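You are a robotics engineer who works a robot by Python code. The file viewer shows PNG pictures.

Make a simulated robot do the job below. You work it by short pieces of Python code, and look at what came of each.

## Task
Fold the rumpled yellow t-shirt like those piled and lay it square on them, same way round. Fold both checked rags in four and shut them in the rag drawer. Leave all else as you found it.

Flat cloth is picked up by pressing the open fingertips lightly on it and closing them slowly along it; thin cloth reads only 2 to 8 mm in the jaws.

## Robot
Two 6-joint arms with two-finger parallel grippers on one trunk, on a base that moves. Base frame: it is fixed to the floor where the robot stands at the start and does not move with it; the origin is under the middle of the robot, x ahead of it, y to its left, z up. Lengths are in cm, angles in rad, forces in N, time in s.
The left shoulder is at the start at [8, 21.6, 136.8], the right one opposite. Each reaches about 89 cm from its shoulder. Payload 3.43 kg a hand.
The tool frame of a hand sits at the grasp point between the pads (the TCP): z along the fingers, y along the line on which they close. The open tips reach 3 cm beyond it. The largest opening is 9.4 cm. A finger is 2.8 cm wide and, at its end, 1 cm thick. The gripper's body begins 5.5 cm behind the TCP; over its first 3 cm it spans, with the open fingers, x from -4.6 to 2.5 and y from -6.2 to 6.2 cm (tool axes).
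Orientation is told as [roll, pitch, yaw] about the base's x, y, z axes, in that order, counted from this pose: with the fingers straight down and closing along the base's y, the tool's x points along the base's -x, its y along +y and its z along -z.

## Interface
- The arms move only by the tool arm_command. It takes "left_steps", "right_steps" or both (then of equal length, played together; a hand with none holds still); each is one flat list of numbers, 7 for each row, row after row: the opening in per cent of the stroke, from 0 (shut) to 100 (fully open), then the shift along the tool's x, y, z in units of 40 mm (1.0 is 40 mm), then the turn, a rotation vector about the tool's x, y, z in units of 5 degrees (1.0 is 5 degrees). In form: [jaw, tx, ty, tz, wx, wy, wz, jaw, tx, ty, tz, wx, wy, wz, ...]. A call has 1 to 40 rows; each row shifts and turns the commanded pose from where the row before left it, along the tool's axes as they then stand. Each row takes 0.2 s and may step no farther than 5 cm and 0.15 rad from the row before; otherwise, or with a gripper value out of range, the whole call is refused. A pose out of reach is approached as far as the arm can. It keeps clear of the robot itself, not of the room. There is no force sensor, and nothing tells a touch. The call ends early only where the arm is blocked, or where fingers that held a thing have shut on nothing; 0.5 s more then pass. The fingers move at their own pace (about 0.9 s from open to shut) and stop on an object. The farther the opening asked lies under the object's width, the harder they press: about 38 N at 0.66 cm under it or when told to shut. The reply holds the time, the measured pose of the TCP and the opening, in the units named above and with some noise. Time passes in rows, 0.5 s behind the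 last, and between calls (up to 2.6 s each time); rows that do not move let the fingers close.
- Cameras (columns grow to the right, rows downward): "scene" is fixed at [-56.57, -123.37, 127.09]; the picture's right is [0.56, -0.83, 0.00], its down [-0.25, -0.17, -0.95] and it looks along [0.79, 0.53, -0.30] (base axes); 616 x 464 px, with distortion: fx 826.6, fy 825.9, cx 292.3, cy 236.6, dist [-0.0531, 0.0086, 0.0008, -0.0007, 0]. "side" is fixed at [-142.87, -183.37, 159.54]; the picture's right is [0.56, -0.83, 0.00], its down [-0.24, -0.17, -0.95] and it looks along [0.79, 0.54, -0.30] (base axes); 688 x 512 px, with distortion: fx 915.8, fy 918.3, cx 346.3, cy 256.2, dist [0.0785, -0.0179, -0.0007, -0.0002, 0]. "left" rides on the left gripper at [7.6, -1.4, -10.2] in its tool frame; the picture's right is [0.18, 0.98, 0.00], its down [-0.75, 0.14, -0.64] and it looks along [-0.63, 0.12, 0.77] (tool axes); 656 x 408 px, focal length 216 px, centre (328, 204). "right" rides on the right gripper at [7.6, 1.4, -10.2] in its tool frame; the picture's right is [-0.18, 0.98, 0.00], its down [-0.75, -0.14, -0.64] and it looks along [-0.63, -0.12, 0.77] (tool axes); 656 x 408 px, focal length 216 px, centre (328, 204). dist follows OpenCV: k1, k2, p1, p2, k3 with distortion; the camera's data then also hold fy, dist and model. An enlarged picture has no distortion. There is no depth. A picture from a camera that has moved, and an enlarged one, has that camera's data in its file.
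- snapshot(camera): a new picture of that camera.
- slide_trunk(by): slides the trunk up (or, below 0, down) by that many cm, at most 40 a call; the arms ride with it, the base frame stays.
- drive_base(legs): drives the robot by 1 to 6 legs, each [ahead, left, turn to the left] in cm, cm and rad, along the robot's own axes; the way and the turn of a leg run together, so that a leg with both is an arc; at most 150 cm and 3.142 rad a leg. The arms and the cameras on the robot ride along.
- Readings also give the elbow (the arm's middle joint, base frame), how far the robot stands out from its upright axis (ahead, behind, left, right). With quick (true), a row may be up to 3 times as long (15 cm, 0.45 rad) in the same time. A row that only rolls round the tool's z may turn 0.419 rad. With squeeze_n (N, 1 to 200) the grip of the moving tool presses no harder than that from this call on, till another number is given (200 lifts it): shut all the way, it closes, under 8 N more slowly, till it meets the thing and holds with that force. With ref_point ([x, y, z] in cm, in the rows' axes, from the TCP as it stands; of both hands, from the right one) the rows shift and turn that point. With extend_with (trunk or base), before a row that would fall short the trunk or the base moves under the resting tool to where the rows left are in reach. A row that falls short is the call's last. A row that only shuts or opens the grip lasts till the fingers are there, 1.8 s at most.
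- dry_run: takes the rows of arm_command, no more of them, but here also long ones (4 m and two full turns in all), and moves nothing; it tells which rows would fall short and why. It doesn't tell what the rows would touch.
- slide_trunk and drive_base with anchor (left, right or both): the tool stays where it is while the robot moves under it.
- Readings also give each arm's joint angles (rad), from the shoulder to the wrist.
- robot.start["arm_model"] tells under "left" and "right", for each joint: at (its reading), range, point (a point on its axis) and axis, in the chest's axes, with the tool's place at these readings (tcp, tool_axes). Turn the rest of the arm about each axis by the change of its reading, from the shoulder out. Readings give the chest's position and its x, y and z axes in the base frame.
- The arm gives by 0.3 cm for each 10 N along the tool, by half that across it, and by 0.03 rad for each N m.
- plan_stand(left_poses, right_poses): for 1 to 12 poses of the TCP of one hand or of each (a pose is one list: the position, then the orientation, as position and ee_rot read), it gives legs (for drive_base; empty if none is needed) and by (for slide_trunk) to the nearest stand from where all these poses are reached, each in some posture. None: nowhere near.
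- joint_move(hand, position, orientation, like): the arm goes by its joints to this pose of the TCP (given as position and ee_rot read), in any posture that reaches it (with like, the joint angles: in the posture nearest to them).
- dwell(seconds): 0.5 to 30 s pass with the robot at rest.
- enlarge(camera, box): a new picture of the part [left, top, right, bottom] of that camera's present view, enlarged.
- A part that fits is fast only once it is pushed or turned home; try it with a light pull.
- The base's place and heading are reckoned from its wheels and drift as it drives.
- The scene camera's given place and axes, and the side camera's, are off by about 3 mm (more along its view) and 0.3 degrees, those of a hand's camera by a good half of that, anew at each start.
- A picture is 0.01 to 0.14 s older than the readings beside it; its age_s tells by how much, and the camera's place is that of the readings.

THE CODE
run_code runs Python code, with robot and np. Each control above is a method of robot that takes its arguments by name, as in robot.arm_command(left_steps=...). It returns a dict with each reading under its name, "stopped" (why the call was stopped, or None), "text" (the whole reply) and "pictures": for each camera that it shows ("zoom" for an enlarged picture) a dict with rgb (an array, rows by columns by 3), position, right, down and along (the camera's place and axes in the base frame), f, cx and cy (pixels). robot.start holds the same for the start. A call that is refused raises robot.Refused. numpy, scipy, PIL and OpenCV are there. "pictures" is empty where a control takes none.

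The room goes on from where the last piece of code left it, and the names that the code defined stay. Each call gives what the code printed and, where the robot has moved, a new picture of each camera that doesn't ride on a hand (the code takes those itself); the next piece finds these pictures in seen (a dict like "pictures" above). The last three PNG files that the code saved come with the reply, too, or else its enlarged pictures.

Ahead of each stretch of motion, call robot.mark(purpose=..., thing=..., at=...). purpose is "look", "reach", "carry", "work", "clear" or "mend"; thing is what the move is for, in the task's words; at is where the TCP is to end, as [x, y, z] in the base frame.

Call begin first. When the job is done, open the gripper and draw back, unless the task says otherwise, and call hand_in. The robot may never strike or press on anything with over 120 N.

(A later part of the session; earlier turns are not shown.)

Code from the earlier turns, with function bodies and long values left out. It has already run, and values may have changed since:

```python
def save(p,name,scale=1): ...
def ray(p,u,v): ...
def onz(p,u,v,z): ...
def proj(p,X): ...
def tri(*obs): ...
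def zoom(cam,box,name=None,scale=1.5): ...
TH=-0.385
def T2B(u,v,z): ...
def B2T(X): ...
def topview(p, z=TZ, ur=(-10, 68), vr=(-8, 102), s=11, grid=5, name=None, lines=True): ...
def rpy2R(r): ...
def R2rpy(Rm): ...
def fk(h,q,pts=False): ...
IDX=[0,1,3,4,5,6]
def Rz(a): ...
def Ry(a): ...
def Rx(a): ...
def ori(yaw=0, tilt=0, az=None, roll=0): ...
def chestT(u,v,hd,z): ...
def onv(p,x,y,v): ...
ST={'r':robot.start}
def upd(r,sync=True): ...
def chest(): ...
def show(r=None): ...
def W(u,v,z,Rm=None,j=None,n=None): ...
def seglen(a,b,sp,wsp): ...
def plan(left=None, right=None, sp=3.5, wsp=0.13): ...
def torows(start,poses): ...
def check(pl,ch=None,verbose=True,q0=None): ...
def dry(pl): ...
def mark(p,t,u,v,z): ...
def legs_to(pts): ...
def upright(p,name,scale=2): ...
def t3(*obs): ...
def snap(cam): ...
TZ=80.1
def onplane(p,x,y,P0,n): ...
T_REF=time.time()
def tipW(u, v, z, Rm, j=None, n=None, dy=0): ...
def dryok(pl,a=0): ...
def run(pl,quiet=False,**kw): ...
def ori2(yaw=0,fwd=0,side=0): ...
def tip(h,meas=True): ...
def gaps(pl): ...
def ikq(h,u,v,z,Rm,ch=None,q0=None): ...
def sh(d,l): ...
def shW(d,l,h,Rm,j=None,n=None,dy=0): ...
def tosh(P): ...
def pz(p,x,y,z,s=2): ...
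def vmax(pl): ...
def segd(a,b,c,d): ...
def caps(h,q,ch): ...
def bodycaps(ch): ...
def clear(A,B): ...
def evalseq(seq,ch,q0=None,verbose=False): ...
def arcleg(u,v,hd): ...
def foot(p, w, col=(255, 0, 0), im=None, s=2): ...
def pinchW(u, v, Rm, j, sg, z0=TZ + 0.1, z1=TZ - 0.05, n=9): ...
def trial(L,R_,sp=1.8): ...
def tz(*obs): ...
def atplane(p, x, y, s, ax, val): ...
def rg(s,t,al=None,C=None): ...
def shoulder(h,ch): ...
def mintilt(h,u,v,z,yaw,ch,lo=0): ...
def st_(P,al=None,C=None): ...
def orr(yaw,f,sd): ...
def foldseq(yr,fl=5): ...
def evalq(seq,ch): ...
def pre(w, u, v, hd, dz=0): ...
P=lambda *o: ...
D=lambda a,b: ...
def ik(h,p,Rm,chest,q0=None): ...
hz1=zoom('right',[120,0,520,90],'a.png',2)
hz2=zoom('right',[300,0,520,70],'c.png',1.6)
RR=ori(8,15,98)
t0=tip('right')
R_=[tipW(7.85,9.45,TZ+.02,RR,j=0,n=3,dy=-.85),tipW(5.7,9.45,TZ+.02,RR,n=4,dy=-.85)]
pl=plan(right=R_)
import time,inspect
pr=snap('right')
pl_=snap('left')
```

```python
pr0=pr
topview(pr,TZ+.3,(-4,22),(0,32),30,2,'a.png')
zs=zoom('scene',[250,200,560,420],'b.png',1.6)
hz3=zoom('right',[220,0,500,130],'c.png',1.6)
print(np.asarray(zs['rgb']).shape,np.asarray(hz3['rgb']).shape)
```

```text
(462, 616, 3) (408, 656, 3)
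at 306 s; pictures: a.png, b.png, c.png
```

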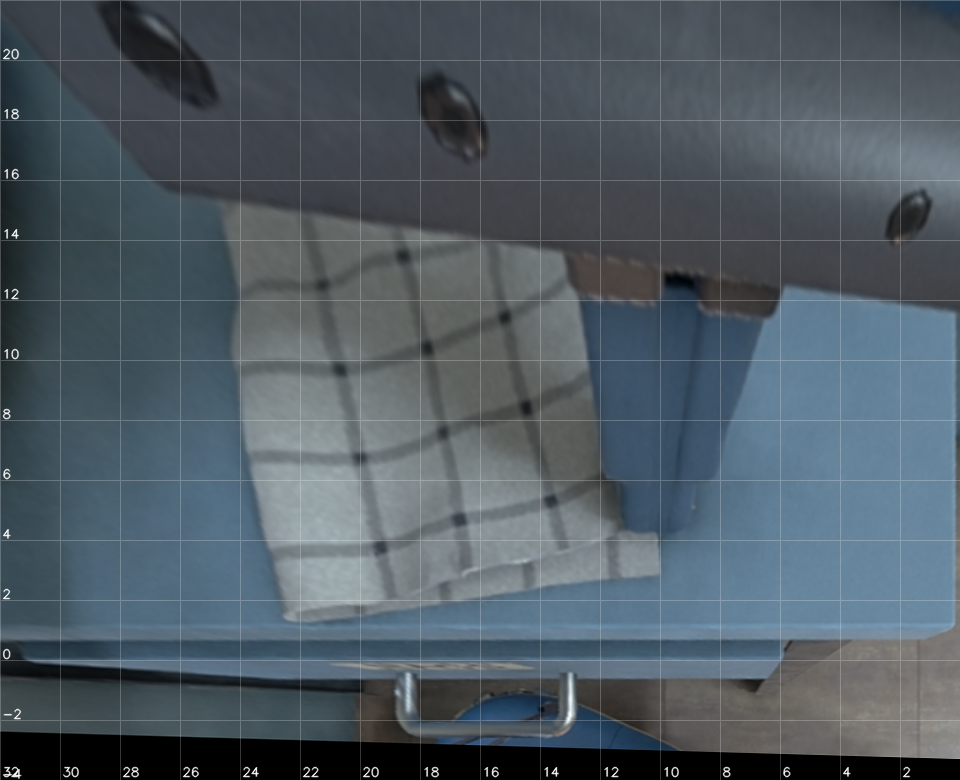

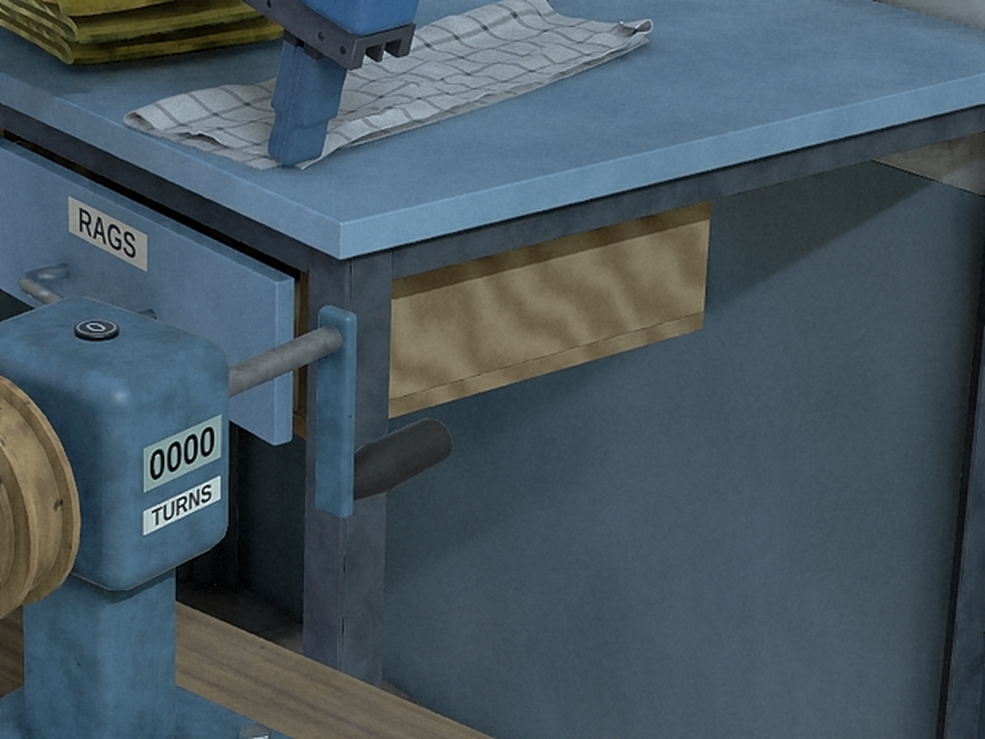

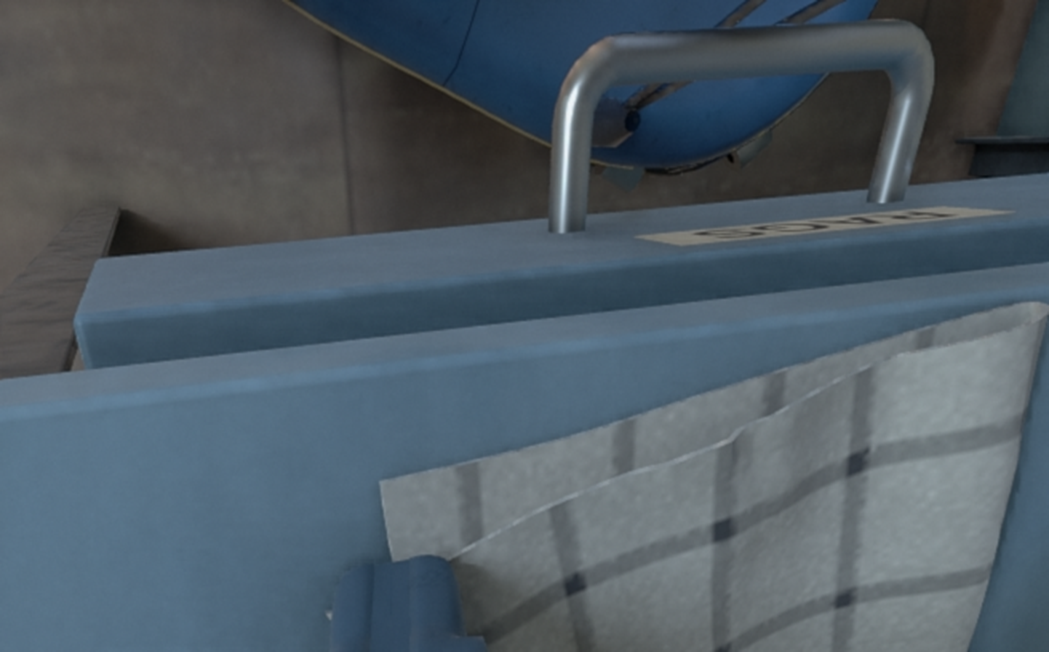

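```python
print('left foot',tz((hz3,887,200,1.6),(zs,64,270,1.6)),tz((hz3,887,200,1.6),(zs,64,270,1.6),(hz1,805,122,2)))
print('right foot',tz((hz3,567,230,1.6),(zs,152,317,1.6)),tz((hz3,567,230,1.6),(zs,152,317,1.6),(hz1,524,98,2)))
print('left bend',tz((hz3,908,48,1.6),(zs,29,283,1.6)))
print('front top right outer',tz((hz3,76,320,1.6),(zs,277,281,1.6)),tz((hz3,76,320,1.6),(zs,277,281,1.6),(hz1,55,108,2)))
print('front bottom right outer',tz((hz3,97,260,1.6),(zs,276,445,1.6)))
for nm,x,y in [('barR',640,57),('barL',860,48),('bendR',590,70),('bendL',908,50),('bar out',750,25),('bar in',750,77)]:
    print(nm,atplane(hz3,x,y,1.6,2,68.5),atplane(hz3,x,y,1.6,2,69.5))
print('top left',atplane(pr,1221,93,2,2,75.2),'bottom left',atplane(pr,1055,88,2,0,-.3))
print('box side',[atplane(zs,x,y,1.6,1,6.) for x,y in [(709,203),(704,328),(390,418),(390,400),(392,281)]])
print(B2T(hz3['position']),B2T(hz1['position']),B2T(hz2['position']))
```

```text
left foot (array([ 0.71, 29.32, 67.83]), array([0.13, 0.13])) (array([ 0.62, 28.59, 68.27]), array([0.21, 0.43, 0.39]))
right foot (array([ 0.6 , 18.71, 68.02]), array([0.25, 0.25])) (array([ 0.57, 18.28, 68.39]), array([0.2 , 0.48, 0.38]))
left bend (array([-2.72, 28.39, 68.03]), array([0.05, 0.05]))
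front top right outer (array([ 0.52,  5.62, 74.63]), array([0.42, 0.42])) (array([ 0.58,  5.5 , 74.79]), array([0.29, 0.56, 0.29]))
front bottom right outer (array([ 0.53,  5.57, 64.39]), array([0.33, 0.33]))
barR [-2.9 20.1 68.5] [-2.8 19.6 69.5]
barL [-2.8 26.5 68.5] [-2.7 25.8 69.5]
bendR [-2.7 18.7 68.5] [-2.6 18.2 69.5]
bendL [-2.7 28.1 68.5] [-2.7 27.2 69.5]
bar out [-3.4 23.1 68.5] [-3.3 22.5 69.5]
bar in [-2.3 23.3 68.5] [-2.3 22.7 69.5]
top left [ 0.7 40.5 75.2] bottom left [-0.3 27.7 77.1]
box side [array([35.2,  6. , 72.6]), array([35.6,  6. , 63.8]), array([ 9. ,  6. , 63.8]), array([ 9.,  6., 65.]), array([ 8.8,  6. , 72.7])]
[-1.72809979  7.27342224 93.61      ] [ -4.99365973  23.6131015  100.94      ] [ 0.39530901  9.96814581 96.32      ]
at 306 s; pictures: none, as the robot has not moved
```

```python
ps=snap('side');save(ps,'a.png',1.7)
pc=snap('scene');save(pc,'b.png',1.7)
am=robot.start['arm_model']
print([ (k,v) for k,v in am['right'].items()] if isinstance(am['right'],dict) else am['right'])
print([l for l in ST['r']['text'].split('\n') if 'stand' in l])
```

```text
[('at', [0.60912, 0.25988, 0.0, 1.72927, -0.00122, -1.98968, -0.61052]), ('range', [[-1.8675, 1.8675], [-1.15192, 2.16421], [0.0, 0.0], [0.03491, 2.56563], [-2.86234, 2.86234], [-2.00713, 2.00713], [-3.00197, 3.00197]]), ('point', [[7.97, -21.55, 10.21], [7.97, -21.55, 0.03], [10.26, -23.15, -10.48], [18.55, -28.93, -34.05], [27.4, -35.1, -33.3], [43.58, -46.39, -24.52], [43.57, -46.39, -31.52]]), ('axis', [[0.0002, -0.0001, -1.0], [-0.5722, -0.8201, 0.0], [0.0, 0.0, 0.0], [-0.5722, -0.8201, 0.0], [0.7493, -0.5228, 0.4065], [-0.5726, -0.8198, 0.0011], [-0.0009, -0.0007, -1.0]]), ('slides', [False, False, False, False, False, False, False]), ('tcp', [43.56, -46.4, -45.02]), ('tool_axes',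 [[-1.0, -0.0009, 0.0009], [-0.0009, 1.0, -0.0007], [-0.0009, -0.0007, -1.0]])]
['stands out: [76.0, 39.0, 38.0, 34.0]']
at 306 s; pictures: a.png, b.png
```

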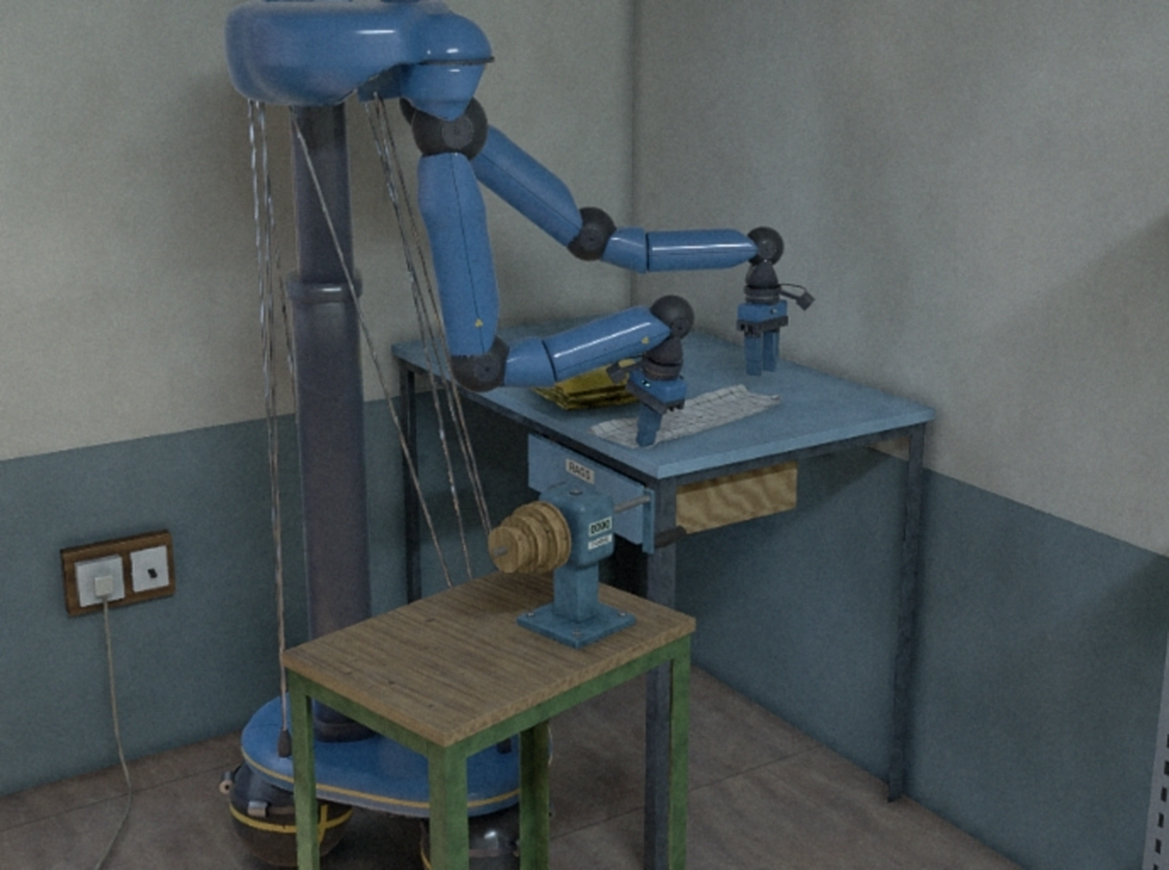

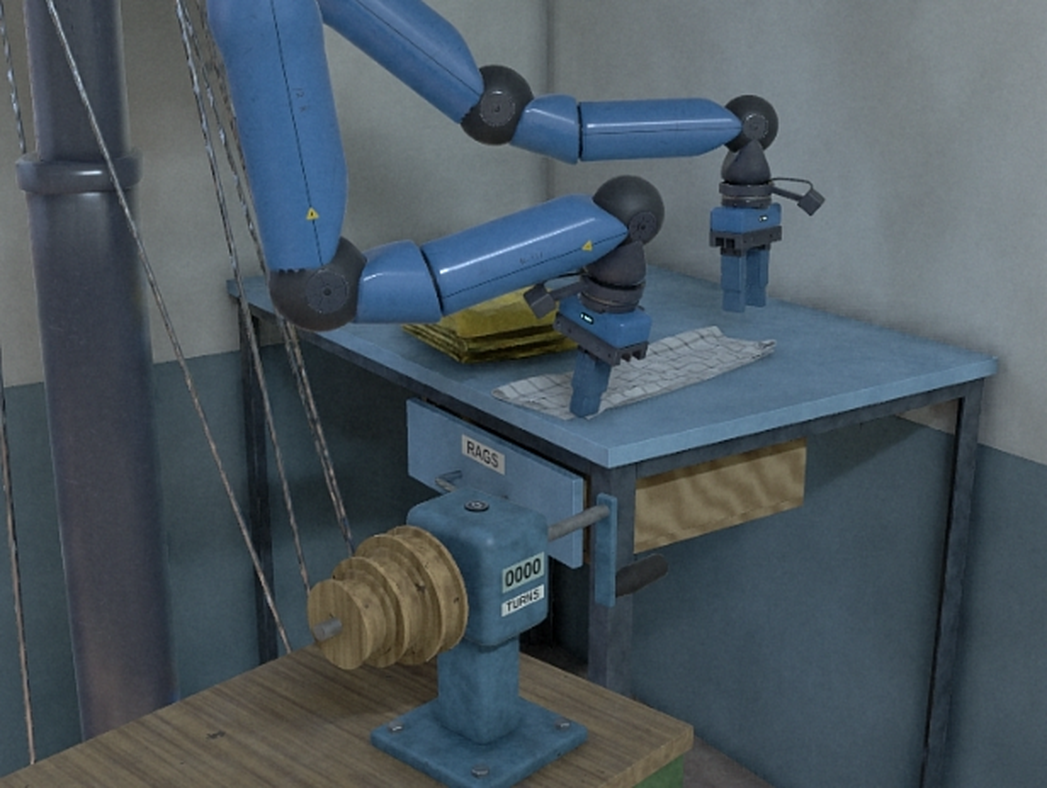

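```python
RR=ori(8,15,98)
mark('mend','white checked rag',4.0,9.9,83.3)
pl=plan(right=[tipW(4.0,9.85,TZ+.02,RR,n=4,dy=-.85),dict(p=None,R=None,j=None,n=1),tipW(4.0,9.85,TZ+.8,RR,n=2,dy=-.85),tipW(3.4,9.0,TZ+4.5,RR,n=2,dy=-.85)],sp=2)
if check(pl): run(pl)
pr=snap('right');pl_=snap('left')
topview(pr,TZ+.3,(-4,22),(0,32),30,2,'a.png')
topview(pl_,TZ+.3,(14,50),(8,38),28,2,'b.png')
zs2=zoom('scene',[270,170,470,290],'c.png',1.8)
```

```text
right 9 rows; bad [(7, 0.6), (8, 2.0)] .. [(8, 2.0)] maxjump 0.05 qmin [-0.12 -0.05  1.85  0.25 -2.01 -0.36] qmax [-0.09 -0.    2.    0.26 -1.95 -0.36] elbow zmin 98.0 umin -26.0
at 306 s; pictures: a.png, b.png, c.png
```

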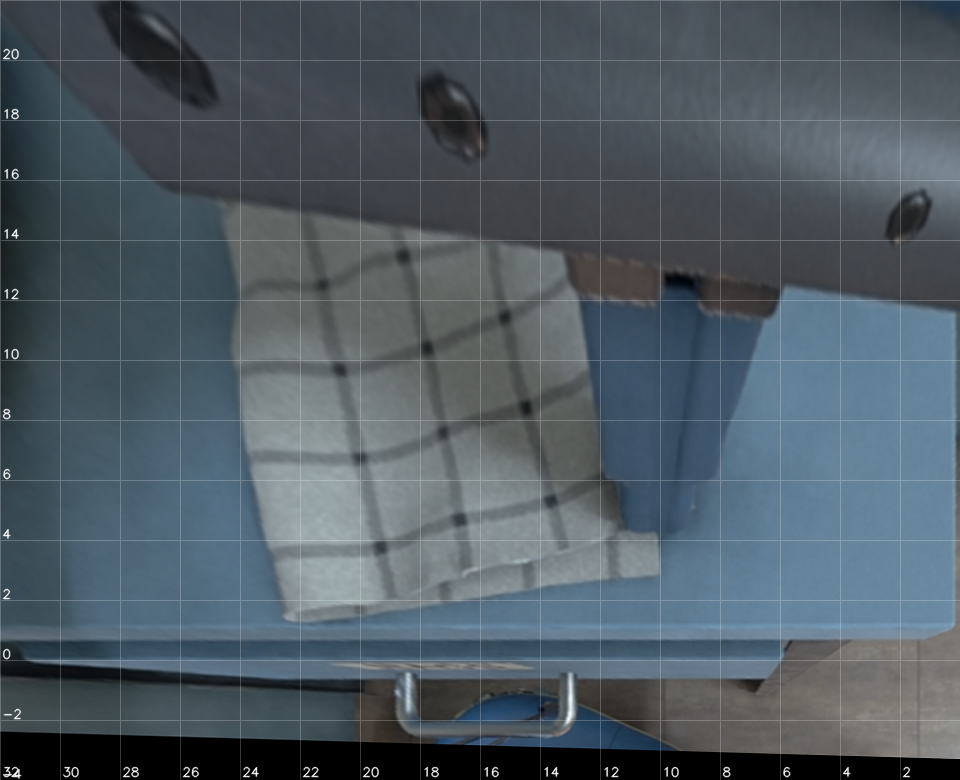

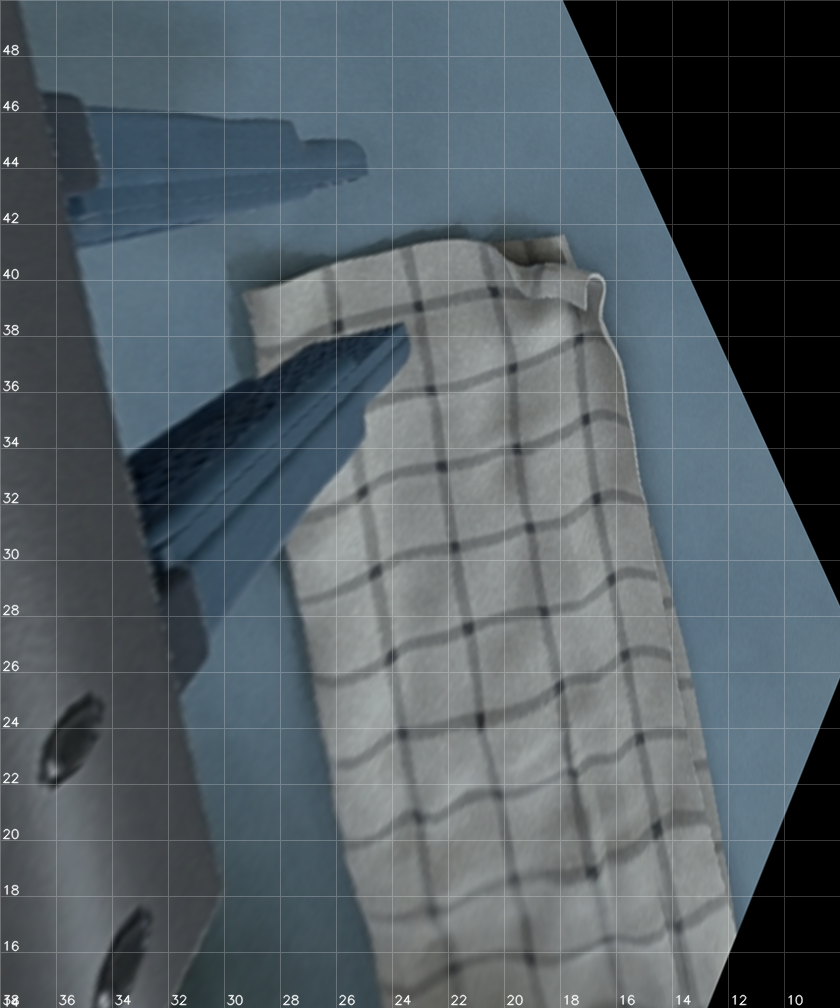

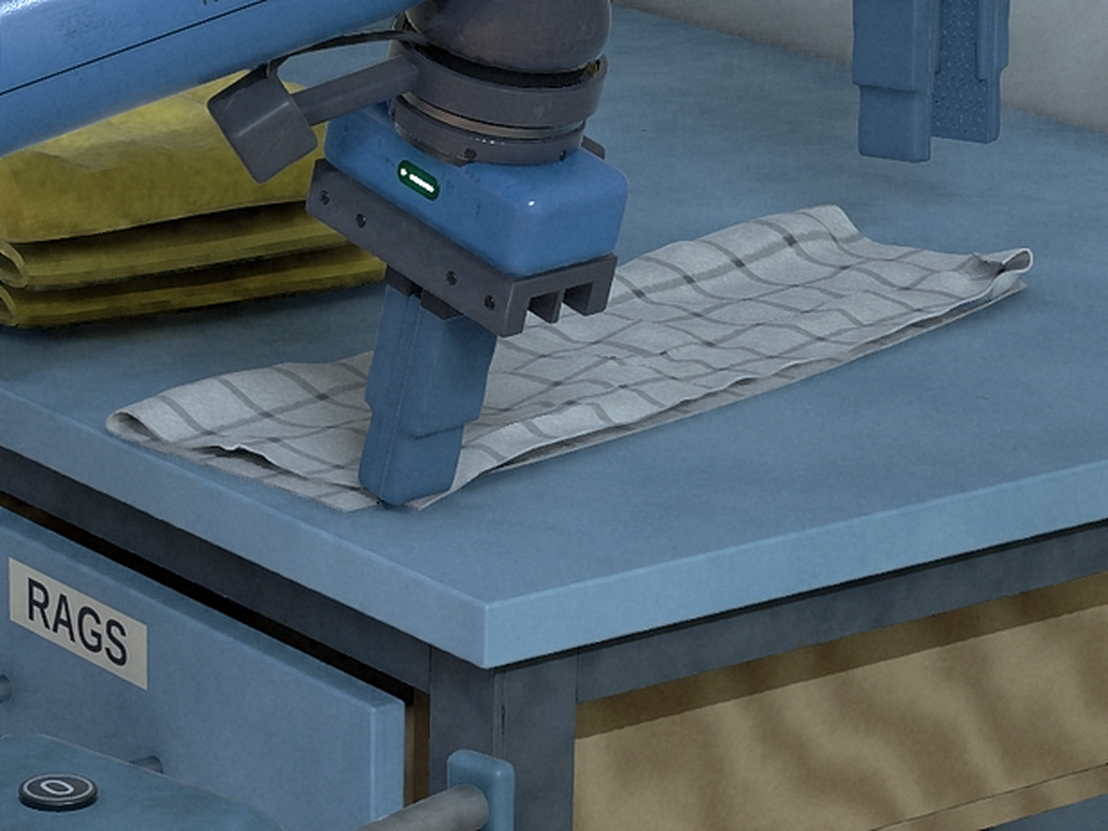

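```python
def hori(th,a,flip):
    th,a=np.radians(th),np.radians(a)
    y=np.array([np.sin(th),0,np.cos(th)])*(1 if flip else -1)
    z=np.cos(a)*np.array([np.cos(th),0,-np.sin(th)])+np.sin(a)*np.array([0,1.,0])
    return Rz(TH)@np.column_stack([np.cross(y,z),y,z])
HB=np.array([-2.8,23.2,68.5])
def hw(D,Rm,back=1.4,j=None,n=None):
    return dict(p=T2B(HB[0]-D,HB[1],HB[2])-back*Rm[:,2],R=Rm,j=j,n=n)
def boxd(P,lo,hi): return np.linalg.norm(np.maximum(0,np.maximum(np.array(lo)-P,P-np.array(hi))),axis=-1)
def envclear(cp,boxes):
    m=99
    for a,b,r in cp:
        A,B=B2T(a),B2T(b);P=A+np.linspace(0,1,12)[:,None]*(B-A)
        for lo,hi in boxes: m=min(m,boxd(P,lo,hi).min()-r)
    return m
TABLE=((.7,-.5,75),(62,98,80.1));PILE=((4,31.5,80),(23,54,87.5));WIND=((-32,-34,70),(-8,-8,96));SIDE=((-75,-50,0),(-22,-1,70))
def DRW(D): return ((.6-D,5.5,64.3),(1,41,75))
t0=time.time();res=[]
for bu in(-40,-34,-28):
  for bv in(55,62):
    for hd in(-45,-60,-75):
      for cz in(122,130):
        ch=chestT(bu,bv,hd,cz);bd=envclear(bodycaps(ch),[DRW(27),TABLE])
        if bd<3: continue
        best=[]
        for th in(30,45):
          for a in(0,-25,-45):
            Rm=hori(th,a,1);q=np.array([0,.3,0,1.3,0,-.5,1.5]);E=0;qs=[]
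            for D in(0,13,27):
                w=hw(D,Rm);q,e=ik('right',w['p'],w['R'],ch,q);E=max(E,e);qs.append(q)
                if e>.2:break
            if E<.2:
                qs=np.array(qs);best.append((th,a,round(-qs[:,0].min(),2),round(clear(caps('right',q,ch)[1:],bodycaps(ch)),1)))
        print(bu,bv,hd,cz,'body',round(bd,1),best)
print(time.time()-t0)
```

```text
-40 55 -45 122 body 11.4 [(30, 0, np.float64(0.41), np.float64(-1.8)), (30, -25, np.float64(0.73), np.float64(-1.3)), (45, 0, np.float64(0.45), np.float64(1.8)), (45, -25, np.float64(0.73), np.float64(0.4)), (45, -45, np.float64(1.26), np.float64(-5.3))]
-40 55 -45 130 body 11.4 [(30, 0, np.float64(0.41), np.float64(-1.0)), (45, 0, np.float64(0.45), np.float64(1.2)), (45, -25, np.float64(0.73), np.float64(-0.2)), (45, -45, np.float64(1.26), np.float64(-5.0))]
-40 55 -60 122 body 6.5 [(30, 0, np.float64(0.64), np.float64(2.7)), (30, -25, np.float64(0.91), np.float64(-0.7)), (30, -45, np.float64(1.17), np.float64(-3.1)), (45, 0, np.float64(0.68), np.float64(3.6)), (45, -25, np.float64(0.92), np.float64(-1.2)), (45, -45, np.float64(1.15), np.float64(-3.7))]
-40 55 -60 130 body 6.5 [(30, 0, np.float64(0.64), np.float64(2.3)), (30, -25, np.float64(0.91), np.float64(-1.3)), (45, 0, np.float64(0.68), np.float64(3.4)), (45, -25, np.float64(0.92), np.float64(-1.7)), (45, -45, np.float64(1.15), np.float64(-3.1))]
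-40 62 -45 122 body 11.4 [(30, 0, np.float64(0.21), np.float64(-0.0)), (30, -25, np.float64(0.5), np.float64(2.2)), (30, -45, np.float64(0.71), np.float64(0.3)), (45, 0, np.float64(0.27), np.float64(2.0)), (45, -25, np.float64(0.53), np.float64(4.3)), (45, -45, np.float64(0.72), np.float64(-0.7))]
-40 62 -45 130 body 11.4 [(30, 0, np.float64(0.21), np.float64(1.8)), (30, -25, np.float64(0.5), np.float64(2.2)), (45, 0, np.float64(0.27), np.float64(2.7)), (45, -25, np.float64(0.53), np.float64(3.8)), (45, -45, np.float64(0.72), np.float64(-1.3))]
-40 62 -60 122 body 13.5 [(30, 0, np.float64(0.48), np.float64(4.3)), (30, -25, np.float64(0.72), np.float64(3.2)), (30, -45, np.float64(0.9), np.float64(-1.9)), (45, 0, np.float64(0.52), np.float64(3.9)), (45, -25, np.float64(0.74), np.float64(2.4)), (45, -45, np.float64(0.91), np.float64(-2.0))]
-40 62 -60 130 body 13.4 [(30, 0, np.float64(0.48), np.float64(4.1)), (45, 0, np.float64(0.52), np.float64(3.8)), (45, -25, np.float64(0.74), np.float64(2.1)), (45, -45, np.float64(0.91), np.float64(-2.5))]
-40 62 -75 122 body 8.5 [(30, 0, np.float64(0.71), np.float64(2.0)), (30, -25, np.float64(0.91), np.float64(0.8)), (30, -45, np.float64(1.08), np.float64(-3.2)), (45, 0, np.float64(0.75), np.float64(1.3)), (45, -25, np.float64(0.94), np.float64(0.2)), (45, -45, np.float64(1.09), np.float64(-3.3))]
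-40 62 -75 130 body 8.4 [(30, 0, np.float64(0.71), np.float64(2.1)), (30, -25, np.float64(0.91), np.float64(0.7)), (45, 0, np.float64(0.75), np.float64(1.5)), (45, -25, np.float64(0.94), np.float64(0.0)), (45, -45, np.float64(1.09), np.float64(-3.6))]
-34 55 -45 122 body 5.4 [(30, 0, np.float64(0.32), np.float64(-8.0)), (45, 0, np.float64(0.38), np.float64(-6.4)), (45, -25, np.float64(0.72), np.float64(-6.5))]
-34 55 -45 130 body 5.4 [(30, 0, np.float64(0.32), np.float64(-4.8)), (45, 0, np.float64(0.38), np.float64(-5.3)), (45, -25, np.float64(0.72), np.float64(-6.5))]
-34 55 -60 122 body 6.5 [(30, 0, np.float64(0.56), np.float64(1.6)), (30, -25, np.float64(0.88), np.float64(-2.2)), (45, 0, np.float64(0.61), np.float64(2.0)), (45, -25, np.float64(0.9), np.float64(-0.5)), (45, -45, np.float64(1.22), np.float64(-4.6))]
-34 55 -60 130 body 6.5 [(30, 0, np.float64(0.56), np.float64(1.2)), (30, -25, np.float64(0.88), np.float64(-1.9)), (45, 0, np.float64(0.61), np.float64(1.5)), (45, -25, np.float64(0.9), np.float64(-0.4)), (45, -45, np.float64(1.22), np.float64(-5.1))]
-34 62 -45 122 body 5.4 [(30, 0, np.float64(0.1), np.float64(-2.0)), (30, -25, np.float64(0.43), np.float64(-9.7)), (45, 0, np.float64(0.17), np.float64(-2.0)), (45, -25, np.float64(0.47), np.float64(-4.0)), (45, -45, np.float64(0.7), np.float64(0.6))]
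-34 62 -45 130 body 5.4 [(30, 0, np.float64(0.1), np.float64(0.8)), (30, -25, np.float64(0.43), np.float64(-6.3)), (45, 0, np.float64(0.17), np.float64(-0.5)), (45, -25, np.float64(0.47), np.float64(-3.7)), (45, -45, np.float64(0.7), np.float64(0.1))]
-34 62 -60 122 body 10.8 [(30, 0, np.float64(0.38), np.float64(3.6)), (30, -25, np.float64(0.66), np.float64(3.5)), (30, -45, np.float64(0.88), np.float64(1.1)), (45, 0, np.float64(0.44), np.float64(4.5)), (45, -25, np.float64(0.69), np.float64(4.2)), (45, -45, np.float64(0.89), np.float64(0.1))]
-34 62 -60 130 body 10.9 [(30, 0, np.float64(0.38), np.float64(4.5)), (45, 0, np.float64(0.44), np.float64(4.5)), (45, -25, np.float64(0.69), np.float64(3.8)), (45, -45, np.float64(0.89), np.float64(-0.5))]
-34 62 -75 122 body 8.5 [(30, 0, np.float64(0.62), np.float64(3.3)), (30, -25, np.float64(0.85), np.float64(3.0)), (30, -45, np.float64(1.04), np.float64(-0.8)), (45, 0, np.float64(0.67), np.float64(2.7)), (45, -25, np.float64(0.88), np.float64(2.2)), (45, -45, np.float64(1.06), np.float64(-1.5))]
-34 62 -75 130 body 8.4 [(30, 0, np.float64(0.62), np.float64(3.4)), (30, -45, np.float64(1.04), np.float64(-1.2)), (45, 0, np.float64(0.67), np.float64(2.8)), (45, -25, np.float64(0.88), np.float64(2.0)), (45, -45, np.float64(1.06), np.float64(-1.9))]
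-28 55 -60 122 body 4.6 [(30, 0, np.float64(0.45), np.float64(-3.6)), (30, -25, np.float64(1.87), np.float64(0.1)), (45, 0, np.float64(0.52), np.float64(-1.4)), (45, -25, np.float64(0.86), np.float64(-2.8)), (45, -45, np.float64(1.66), np.float64(-1.3))]
-28 55 -60 130 body 4.9 [(30, 0, np.float64(0.45), np.float64(-1.2)), (45, 0, np.float64(0.52), np.float64(-0.7)), (45, -25, np.float64(0.86), np.float64(-2.8))]
-28 62 -60 122 body 4.9 [(30, 0, np.float64(0.26), np.float64(2.1)), (30, -25, np.float64(0.57), np.float64(-4.1)), (30, -45, np.float64(0.84), np.float64(-0.1)), (45, 0, np.float64(0.33), np.float64(2.2)), (45, -25, np.float64(0.62), np.float64(-0.1)), (45, -45, np.float64(0.86), np.float64(0.9))]
-28 62 -60 130 body 4.9 [(30, 0, np.float64(0.26), np.float64(4.0)), (30, -25, np.float64(0.57), np.float64(-2.0)), (45, 0, np.float64(0.33), np.float64(3.2)), (45, -25, np.float64(0.62), np.float64(0.2)), (45, -45, np.float64(0.86), np.float64(0.4))]
-28 62 -75 122 body 8.5 [(30, 0, np.float64(0.51), np.float64(4.2)), (30, -25, np.float64(0.76), np.float64(4.9)), (30, -45, np.float64(0.99), np.float64(2.7)), (45, 0, np.float64(0.58), np.float64(3.8)), (45, -25, np.float64(0.81), np.float64(4.4)), (45, -45, np.float64(1.01), np.float64(1.5))]
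-28 62 -75 130 body 8.4 [(30, 0, np.float64(0.51), np.float64(4.4)), (30, -25, np.float64(0.76), np.float64(4.6)), (30, -45, np.float64(0.99), np.float64(2.3)), (45, 0, np.float64(0.58), np.float64(3.9)), (45, -25, np.float64(0.81), np.float64(4.2)), (45, -45, np.float64(1.01), np.float64(1.1))]
4.947758913040161
at 306 s; pictures: none, as the robot has not moved
```

```python
def ev1(h,w,ch,other=None,boxes=(TABLE,PILE),q0=None):
    q,e=ik(h,w['p'],w['R'],ch,np.array([0,.3,0,1.4,0,-1.5,0.]) if q0 is None else q0);cp=caps(h,q,ch)
    o=[round(e,1),q[IDX].round(2).tolist(),'body',round(clear(cp[1:],bodycaps(ch)),1),'env',round(envclear(cp[:4],boxes),1)]
    if other is not None: o+=['arms',round(clear(cp,other),1)]
    return ' '.join(str(x) for x in o)
for bu,bv,hd,cz in[(-33,61,-62,130),(-30,61,-68,128),(-33,61,-62,124)]:
    ch=chestT(bu,bv,hd,cz);print('==',bu,bv,hd,cz,shoulder('left',ch).round(0),shoulder('right',ch).round(0),'body',round(envclear(bodycaps(ch),[DRW(27),TABLE]),1))
    for fl in(1,0):
      for D in(0,27):
        w=hw(D,hori(38,-8,fl));print('R',fl,D,ev1('right',w,ch,boxes=(TABLE,WIND,SIDE),q0=np.array([0,.3,0,1.3,0,-.5,1.5 if fl else -1.5])))
    q,e=ik('right',w['p'],hori(38,-8,1),ch,np.array([0,.3,0,1.3,0,-.5,1.5]));oc=caps('right',q,ch)
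    for nm,u,v,z,yaw,t,az in[('wpick',21,19,80.1,-78,0,0),('wlift',10,18,103,-80,10,-60),('wdr hi',-18,15,88,-90,0,0),('wdr end',-5,15,66,-90,0,0),('wdr end2',-21,15,66,-90,12,180),
        ('rpick',21,74,80.1,-13,0,0),('rpick',21,74,80.1,-13,12,0),('rlift',15,66,103,-10,25,0),('rmid',0,45,104,0,25,-60),('rdr hi',-12,25,82,0,0,0),('rdr end',-12,36,66,0,0,0),('rdr end',-12,36,66,0,12,90),('rdr end r',-12,21,66,0,0,0)]:
        print('L',nm,ev1('left',tipW(u,v,z,ori(yaw,t,az)),ch,oc))
```

```text
== -33 61 -62 130 [-10.  64. 124.] [-48.  44. 124.] body 10.6
R 1 0 0.0 [-0.53, 0.0, 1.3, 0.64, -0.51, 0.65] body -0.9 env 10.2
R 1 27 0.0 [0.41, -0.42, 1.67, 0.98, -1.18, -0.22] body 4.2 env 22.7
R 0 0 0.0 [-0.53, 0.0, 1.3, 0.64, -0.51, -2.49] body -0.9 env 10.2
R 0 27 4.9 [0.17, -0.45, 1.79, 0.82, -1.03, -3.0] body 4.8 env 24.0
L wpick 0.0 [0.12, 0.58, 1.17, -0.0, -1.75, -0.4] body 16.5 env 6.8 arms 30.8
L wlift 8.0 [-0.09, 0.52, 1.84, -0.03, -2.01, -0.25] body 12.6 env 8.2 arms 30.3
L wdr hi 1.6 [-0.65, 0.47, 1.57, 0.0, -2.01, 0.16] body 5.1 env 15.0 arms 17.1
L wdr end 0.0 [-0.38, 0.44, 0.95, -0.0, -1.39, -0.11] body 7.0 env 1.5 arms 18.6
L wdr end2 0.0 [-0.61, 0.45, 0.92, 0.21, -1.35, 0.07] body 4.8 env 13.0 arms 8.2
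L rpick 0.0 [1.39, -0.04, 2.04, -0.0, -2.0, -0.53] body 6.7 env 8.8 arms 30.1
L rpick 0.0 [1.44, -0.17, 2.15, 0.07, -1.79, -0.56] body 2.8 env 9.1 arms 25.6
L rlift 11.3 [1.22, -0.11, 2.57, 0.08, -2.01, -0.26] body 4.5 env 11.3 arms 27.8
L rmid 14.5 [-0.04, -0.15, 2.57, -0.05, -2.01, 1.09] body 3.7 env 10.4 arms 27.7
L rdr hi 0.6 [-0.53, 0.14, 1.88, 0.0, -2.01, 1.62] body -0.2 env 10.3 arms 17.3
L rdr end 0.0 [-0.55, -0.2, 1.75, 0.0, -1.55, 1.63] body -0.3 env 8.3 arms 12.7
L rdr end 0.0 [-0.54, -0.06, 1.61, 0.01, -1.75, 1.63] body -0.9 env 8.3 arms 11.3
L rdr end r 0.0 [-0.53, 0.23, 1.27, 0.0, -1.5, 1.61] body 0.4 env 8.3 arms 10.5
== -30 61 -68 128 [ -7.  62. 122.] [-47.  45. 122.] body 9.7
R 1 0 0.0 [-0.57, -0.02, 1.4, 0.64, -0.61, 0.63] body -1.5 env 10.2
R 1 27 0.0 [0.38, -0.4, 1.72, 0.95, -1.28, -0.2] body 4.7 env 22.7
R 0 0 0.0 [-0.57, -0.02, 1.4, 0.64, -0.61, -2.51] body -1.5 env 10.2
R 0 27 5.0 [0.16, -0.42, 1.84, 0.81, -1.16, -3.0] body 4.8 env 23.7
L wpick 0.0 [0.2, 0.47, 1.41, -0.0, -1.88, -0.37] body 14.1 env 3.9 arms 30.9
L wlift 10.7 [-0.03, 0.42, 2.0, -0.04, -2.01, -0.21] body 10.4 env 4.1 arms 30.6
L wdr hi 3.7 [-0.62, 0.43, 1.65, 0.0, -2.01, 0.23] body 4.1 env 11.7 arms 16.7
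L wdr end 0.0 [-0.34, 0.33, 1.19, -0.0, -1.52, -0.04] body 4.5 env 1.5 arms 18.6
L wdr end2 0.0 [-0.58, 0.36, 1.12, 0.21, -1.45, 0.17] body 2.6 env 10.2 arms 8.2
L rpick 1.4 [1.6, -0.1, 2.14, -0.0, -2.01, -0.64] body 4.6 env 6.9 arms 28.4
L rpick 0.0 [1.68, -0.2, 2.25, 0.1, -1.86, -0.68] body 1.3 env 7.6 arms 25.0
L rlift 14.5 [1.58, -0.13, 2.57, 0.25, -2.01, -0.42] body 3.7 env 8.1 arms 27.4
L rmid 18.2 [-0.25, -0.19, 2.57, -0.28, -2.01, 1.29] body 2.6 env 8.0 arms 28.6
L rdr hi 2.3 [-0.52, 0.08, 1.98, 0.0, -2.01, 1.71] body -0.2 env 6.8 arms 16.5
L rdr end 0.0 [-0.58, -0.26, 1.87, 0.0, -1.61, 1.76] body -0.3 env 6.7 arms 12.7
L rdr end 0.0 [-0.55, -0.13, 1.73, 0.03, -1.81, 1.74] body -1.1 env 6.7 arms 11.3
L rdr end r 0.0 [-0.51, 0.15, 1.43, 0.0, -1.58, 1.69] body -0.1 env 7.2 arms 10.5
== -33 61 -62 124 [-10.  64. 118.] [-48.  44. 118.] body 10.4
R 1 0 0.0 [-0.53, -0.05, 1.55, 0.48, -0.68, 0.84] body -1.2 env 10.2
R 1 27 0.0 [0.41, -0.47, 1.9, 0.93, -1.28, -0.07] body 3.8 env 22.7
R 0 0 0.0 [-0.53, -0.05, 1.55, 0.48, -0.68, -2.3] body -1.2 env 10.2
R 0 27 3.0 [0.27, -0.48, 1.96, 0.84, -1.21, -3.0] body 5.2 env 23.2
L wpick 0.0 [0.12, 0.61, 1.31, -0.0, -1.92, -0.4] body 16.9 env 2.9 arms 30.7
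L wlift 11.6 [-0.09, 0.6, 1.84, -0.03, -2.01, -0.25] body 14.4 env 4.0 arms 30.2
L wdr hi 5.7 [-0.65, 0.51, 1.6, 0.0, -2.01, 0.16] body 6.0 env 12.8 arms 16.9
L wdr end 0.0 [-0.38, 0.4, 1.21, -0.0, -1.61, -0.11] body 5.5 env 1.5 arms 18.6
L wdr end2 0.0 [-0.61, 0.4, 1.18, 0.21, -1.56, 0.12] body 3.2 env 11.0 arms 8.2
L rpick 4.1 [1.39, -0.06, 2.16, -0.0, -2.01, -0.53] body 5.9 env 3.7 arms 29.2
L rpick 0.0 [1.44, -0.1, 2.29, 0.08, -2.0, -0.55] body 4.7 env 4.8 arms 27.9
L rlift 15.7 [1.22, -0.02, 2.57, 0.1, -2.01, -0.25] body 6.6 env 5.1 arms 30.0
L rmid 18.9 [-0.04, -0.06, 2.57, -0.06, -2.01, 1.09] body 3.3 env 5.9 arms 28.2
L rdr hi 4.8 [-0.53, 0.14, 1.98, 0.0, -2.01, 1.62] body -0.5 env 8.2 arms 15.3
L rdr end 0.0 [-0.55, -0.21, 1.95, 0.0, -1.74, 1.63] body -0.5 env 7.1 arms 12.7
L rdr end 0.0 [-0.54, -0.07, 1.8, 0.01, -1.94, 1.63] body -1.1 env 7.3 arms 11.3
L rdr end r 0.0 [-0.53, 0.21, 1.48, 0.0, -1.69, 1.61] body -0.2 env 8.1 arms 10.5
at 306 s; pictures: none, as the robot has not moved
```

```python
RR=ori(8,15,98)
Rw=ori(-40,36,22)
Rw_=[tipW(4.0,9.85,TZ+.02,RR,n=4,dy=-.85),dict(p=None,R=None,j=None,n=1),tipW(4.0,9.85,TZ+.8,RR,n=2,dy=-.85),tipW(3.6,9.2,TZ+3.2,ori(4,17,70),n=2,dy=-.85),tipW(-2,2,88.5,Rw,j=32)]
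pl=plan(right=Rw_,sp=2.5)
ok=check(pl)
q,e=ik('right',Rw_[-1]['p'],Rw,chest(),np.array(ST['r']['right_joint angles']));oc=caps('right',q,chest())
print(ev1('right',Rw_[-1],chest(),boxes=(WIND,SIDE),q0=q))
for u,v,z,t in[(2.5,16.5,81,0),(2.5,16.5,81,12),(12,19,92,10)]: print(ev1('left',tipW(u,v,z,ori(102,t,12)),chest(),oc,q0=np.array(ST['r']['left_joint angles'])))
if ok:
    mark('mend','white checked rag',-3.6,1.3,91)
    run(pl)
    pr=snap('right');pl_=snap('left');save(pr,'a.png',2)
    topview(pl_,TZ+.3,(14,50),(8,38),28,2,'b.png')
    zs2=zoom('scene',[270,170,470,290],'c.png',1.8)
```

```text
right 16 rows; bad [] .. [] maxjump 0.09 qmin [-0.12 -0.35  1.85  0.25 -1.97 -0.36] qmax [ 0.54 -0.    2.3   0.62 -1.75 -0.08] elbow zmin 98.0 umin -33.0
0.0 [0.54, -0.35, 2.3, 0.62, -1.75, -0.08] body 4.1 env 4.0
0.7 [-0.82, 0.13, 1.74, 0.0, -1.87, 3.0] body -2.9 env 7.7 arms 8.1
2.2 [-0.92, 0.12, 1.75, -0.2, -1.85, 3.0] body -3.9 env 8.8 arms 6.5
2.9 [-0.69, 0.19, 1.93, -0.2, -2.01, 2.79] body -1.3 env 9.1 arms 13.3
DRY: right hand would fall short: row 16 (row 16: the arm would meet the robot's body; short by 1.0 cm and 0.07 rad; the last pose is in reach with the trunk moved by -5.0 cm; with extend_with the robot looks for a place from which the rows are in reach)
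not run from row 0
at 306 s; pictures: scene, side, a.png, b.png, c.png
```

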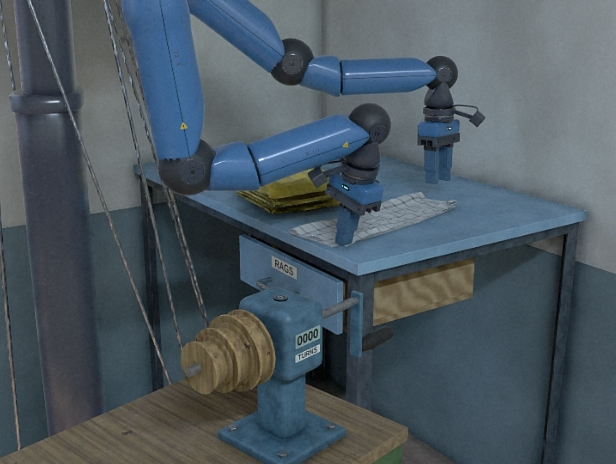

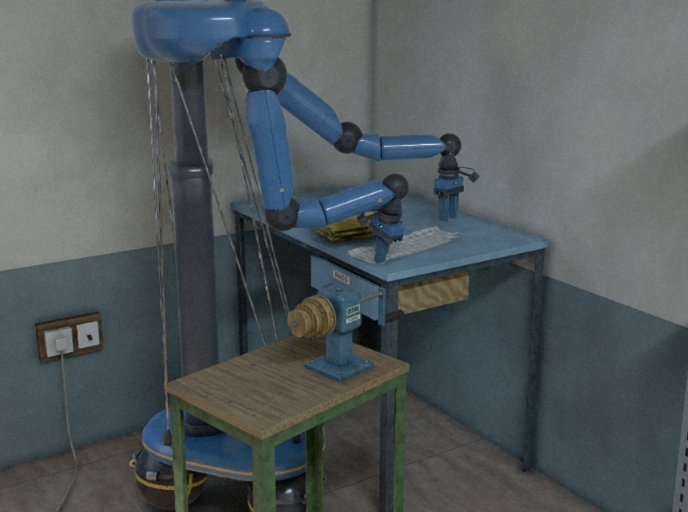

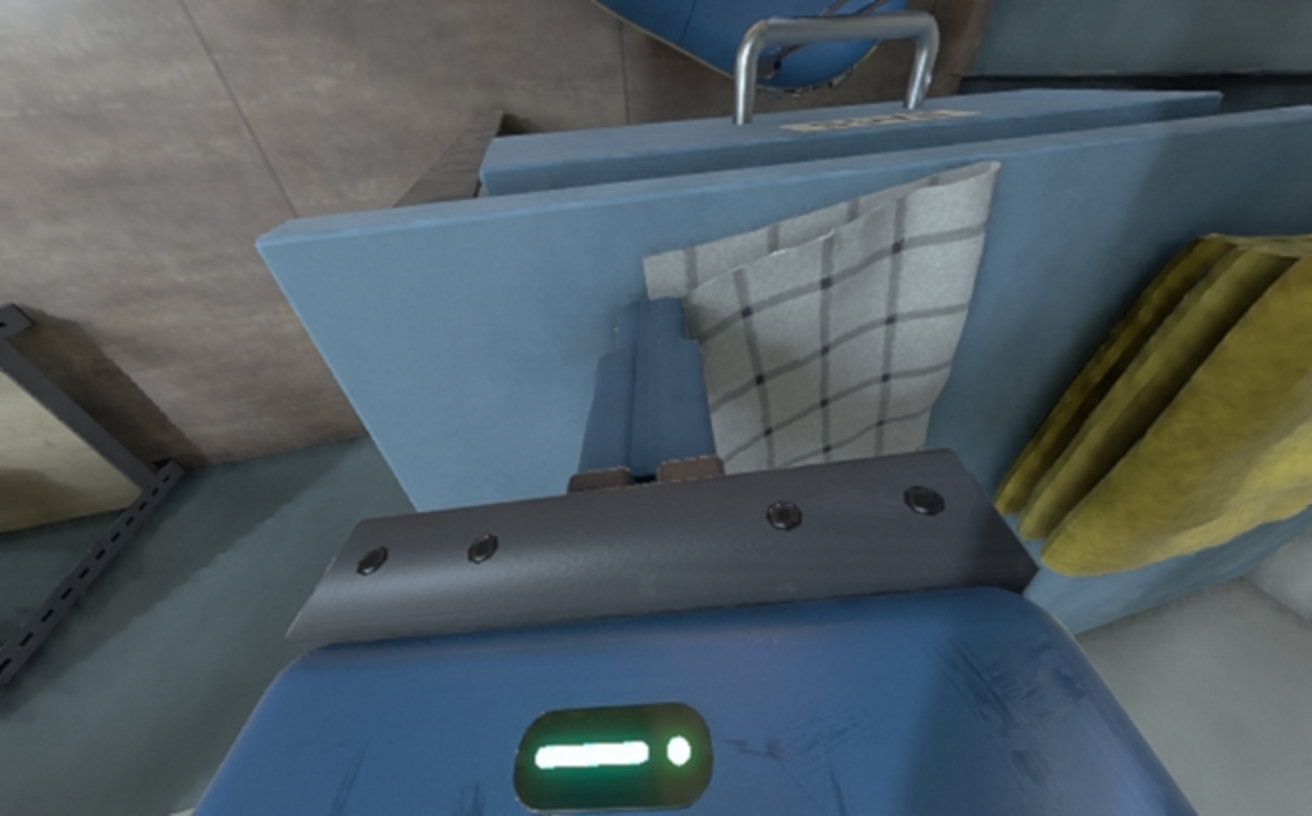

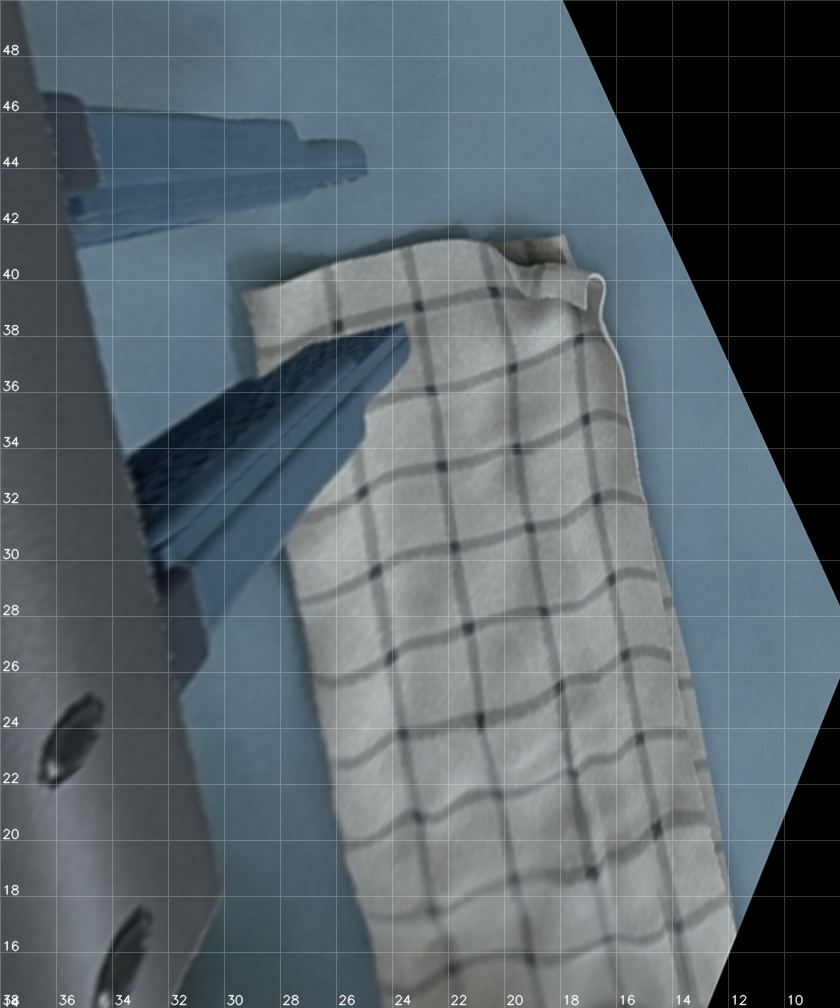

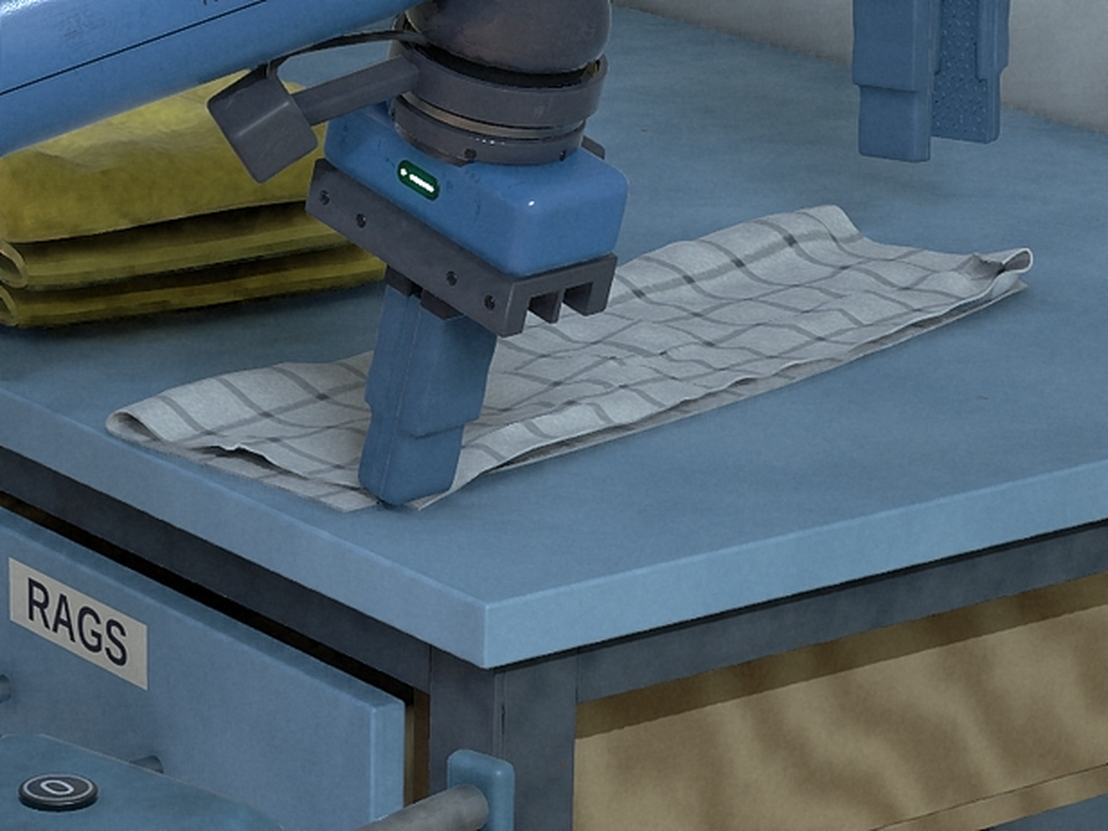

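```python
qR=np.array(ST['r']['right_joint angles']);qL=np.array(ST['r']['left_joint angles'])
for u,v,z,yaw,t,az in[(2,-2,88,-20,28,10),(4,-3,88,-30,30,15),(5,-4,88,-30,30,20),(3,-3,88,-35,30,0)]:
    Rw=ori(yaw,t,az);Rw_[-1]=tipW(u,v,z,Rw,j=32)
    q,e=ik('right',Rw_[-1]['p'],Rw,chest(),qR);oc=caps('right',q,chest())
    print(trial(None,Rw_,2.5),ev1('right',Rw_[-1],chest(),boxes=(WIND,SIDE),q0=q),'|',ev1('left',tipW(2.5,16.5,81,ori(98)),chest(),oc,q0=qL))
print(tz((pl_,793,116,2),(zs2,1030,250,1.8)),tz((pl_,727,137,2),(zs2,1026,286,1.8)),tz((pl_,652,400,2),(zs2,833,208,1.8)))
```

```text
(True, '') 0.0 [0.37, -0.2, 2.23, 0.4, -1.72, -0.32] body 4.8 env 3.6 | 0.0 [-0.83, 0.13, 1.74, 0.0, -1.87, 2.96] body -3.0 env 7.9 arms 5.6
(True, '') 0.0 [0.38, -0.13, 2.15, 0.46, -1.73, -0.14] body 4.8 env 3.3 | 0.0 [-0.83, 0.13, 1.74, 0.0, -1.87, 2.96] body -3.0 env 7.9 arms 6.1
(True, '') 0.0 [0.4, -0.07, 2.09, 0.49, -1.77, -0.13] body 4.8 env 3.6 | 0.0 [-0.83, 0.13, 1.74, 0.0, -1.87, 2.96] body -3.0 env 7.9 arms 7.1
(True, '') 0.0 [0.34, -0.22, 2.24, 0.35, -1.61, -0.06] body 4.8 env 3.8 | 0.0 [-0.83, 0.13, 1.74, 0.0, -1.87, 2.96] body -3.0 env 7.9 arms 5.2
(array([40.1 , 16.67, 81.66]), array([0.19, 0.19])) (array([41.37, 18.06, 79.72]), array([0.17, 0.17])) (array([39.87, 28.38, 81.21]), array([0.42, 0.42]))
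at 306 s; pictures: scene, side
```

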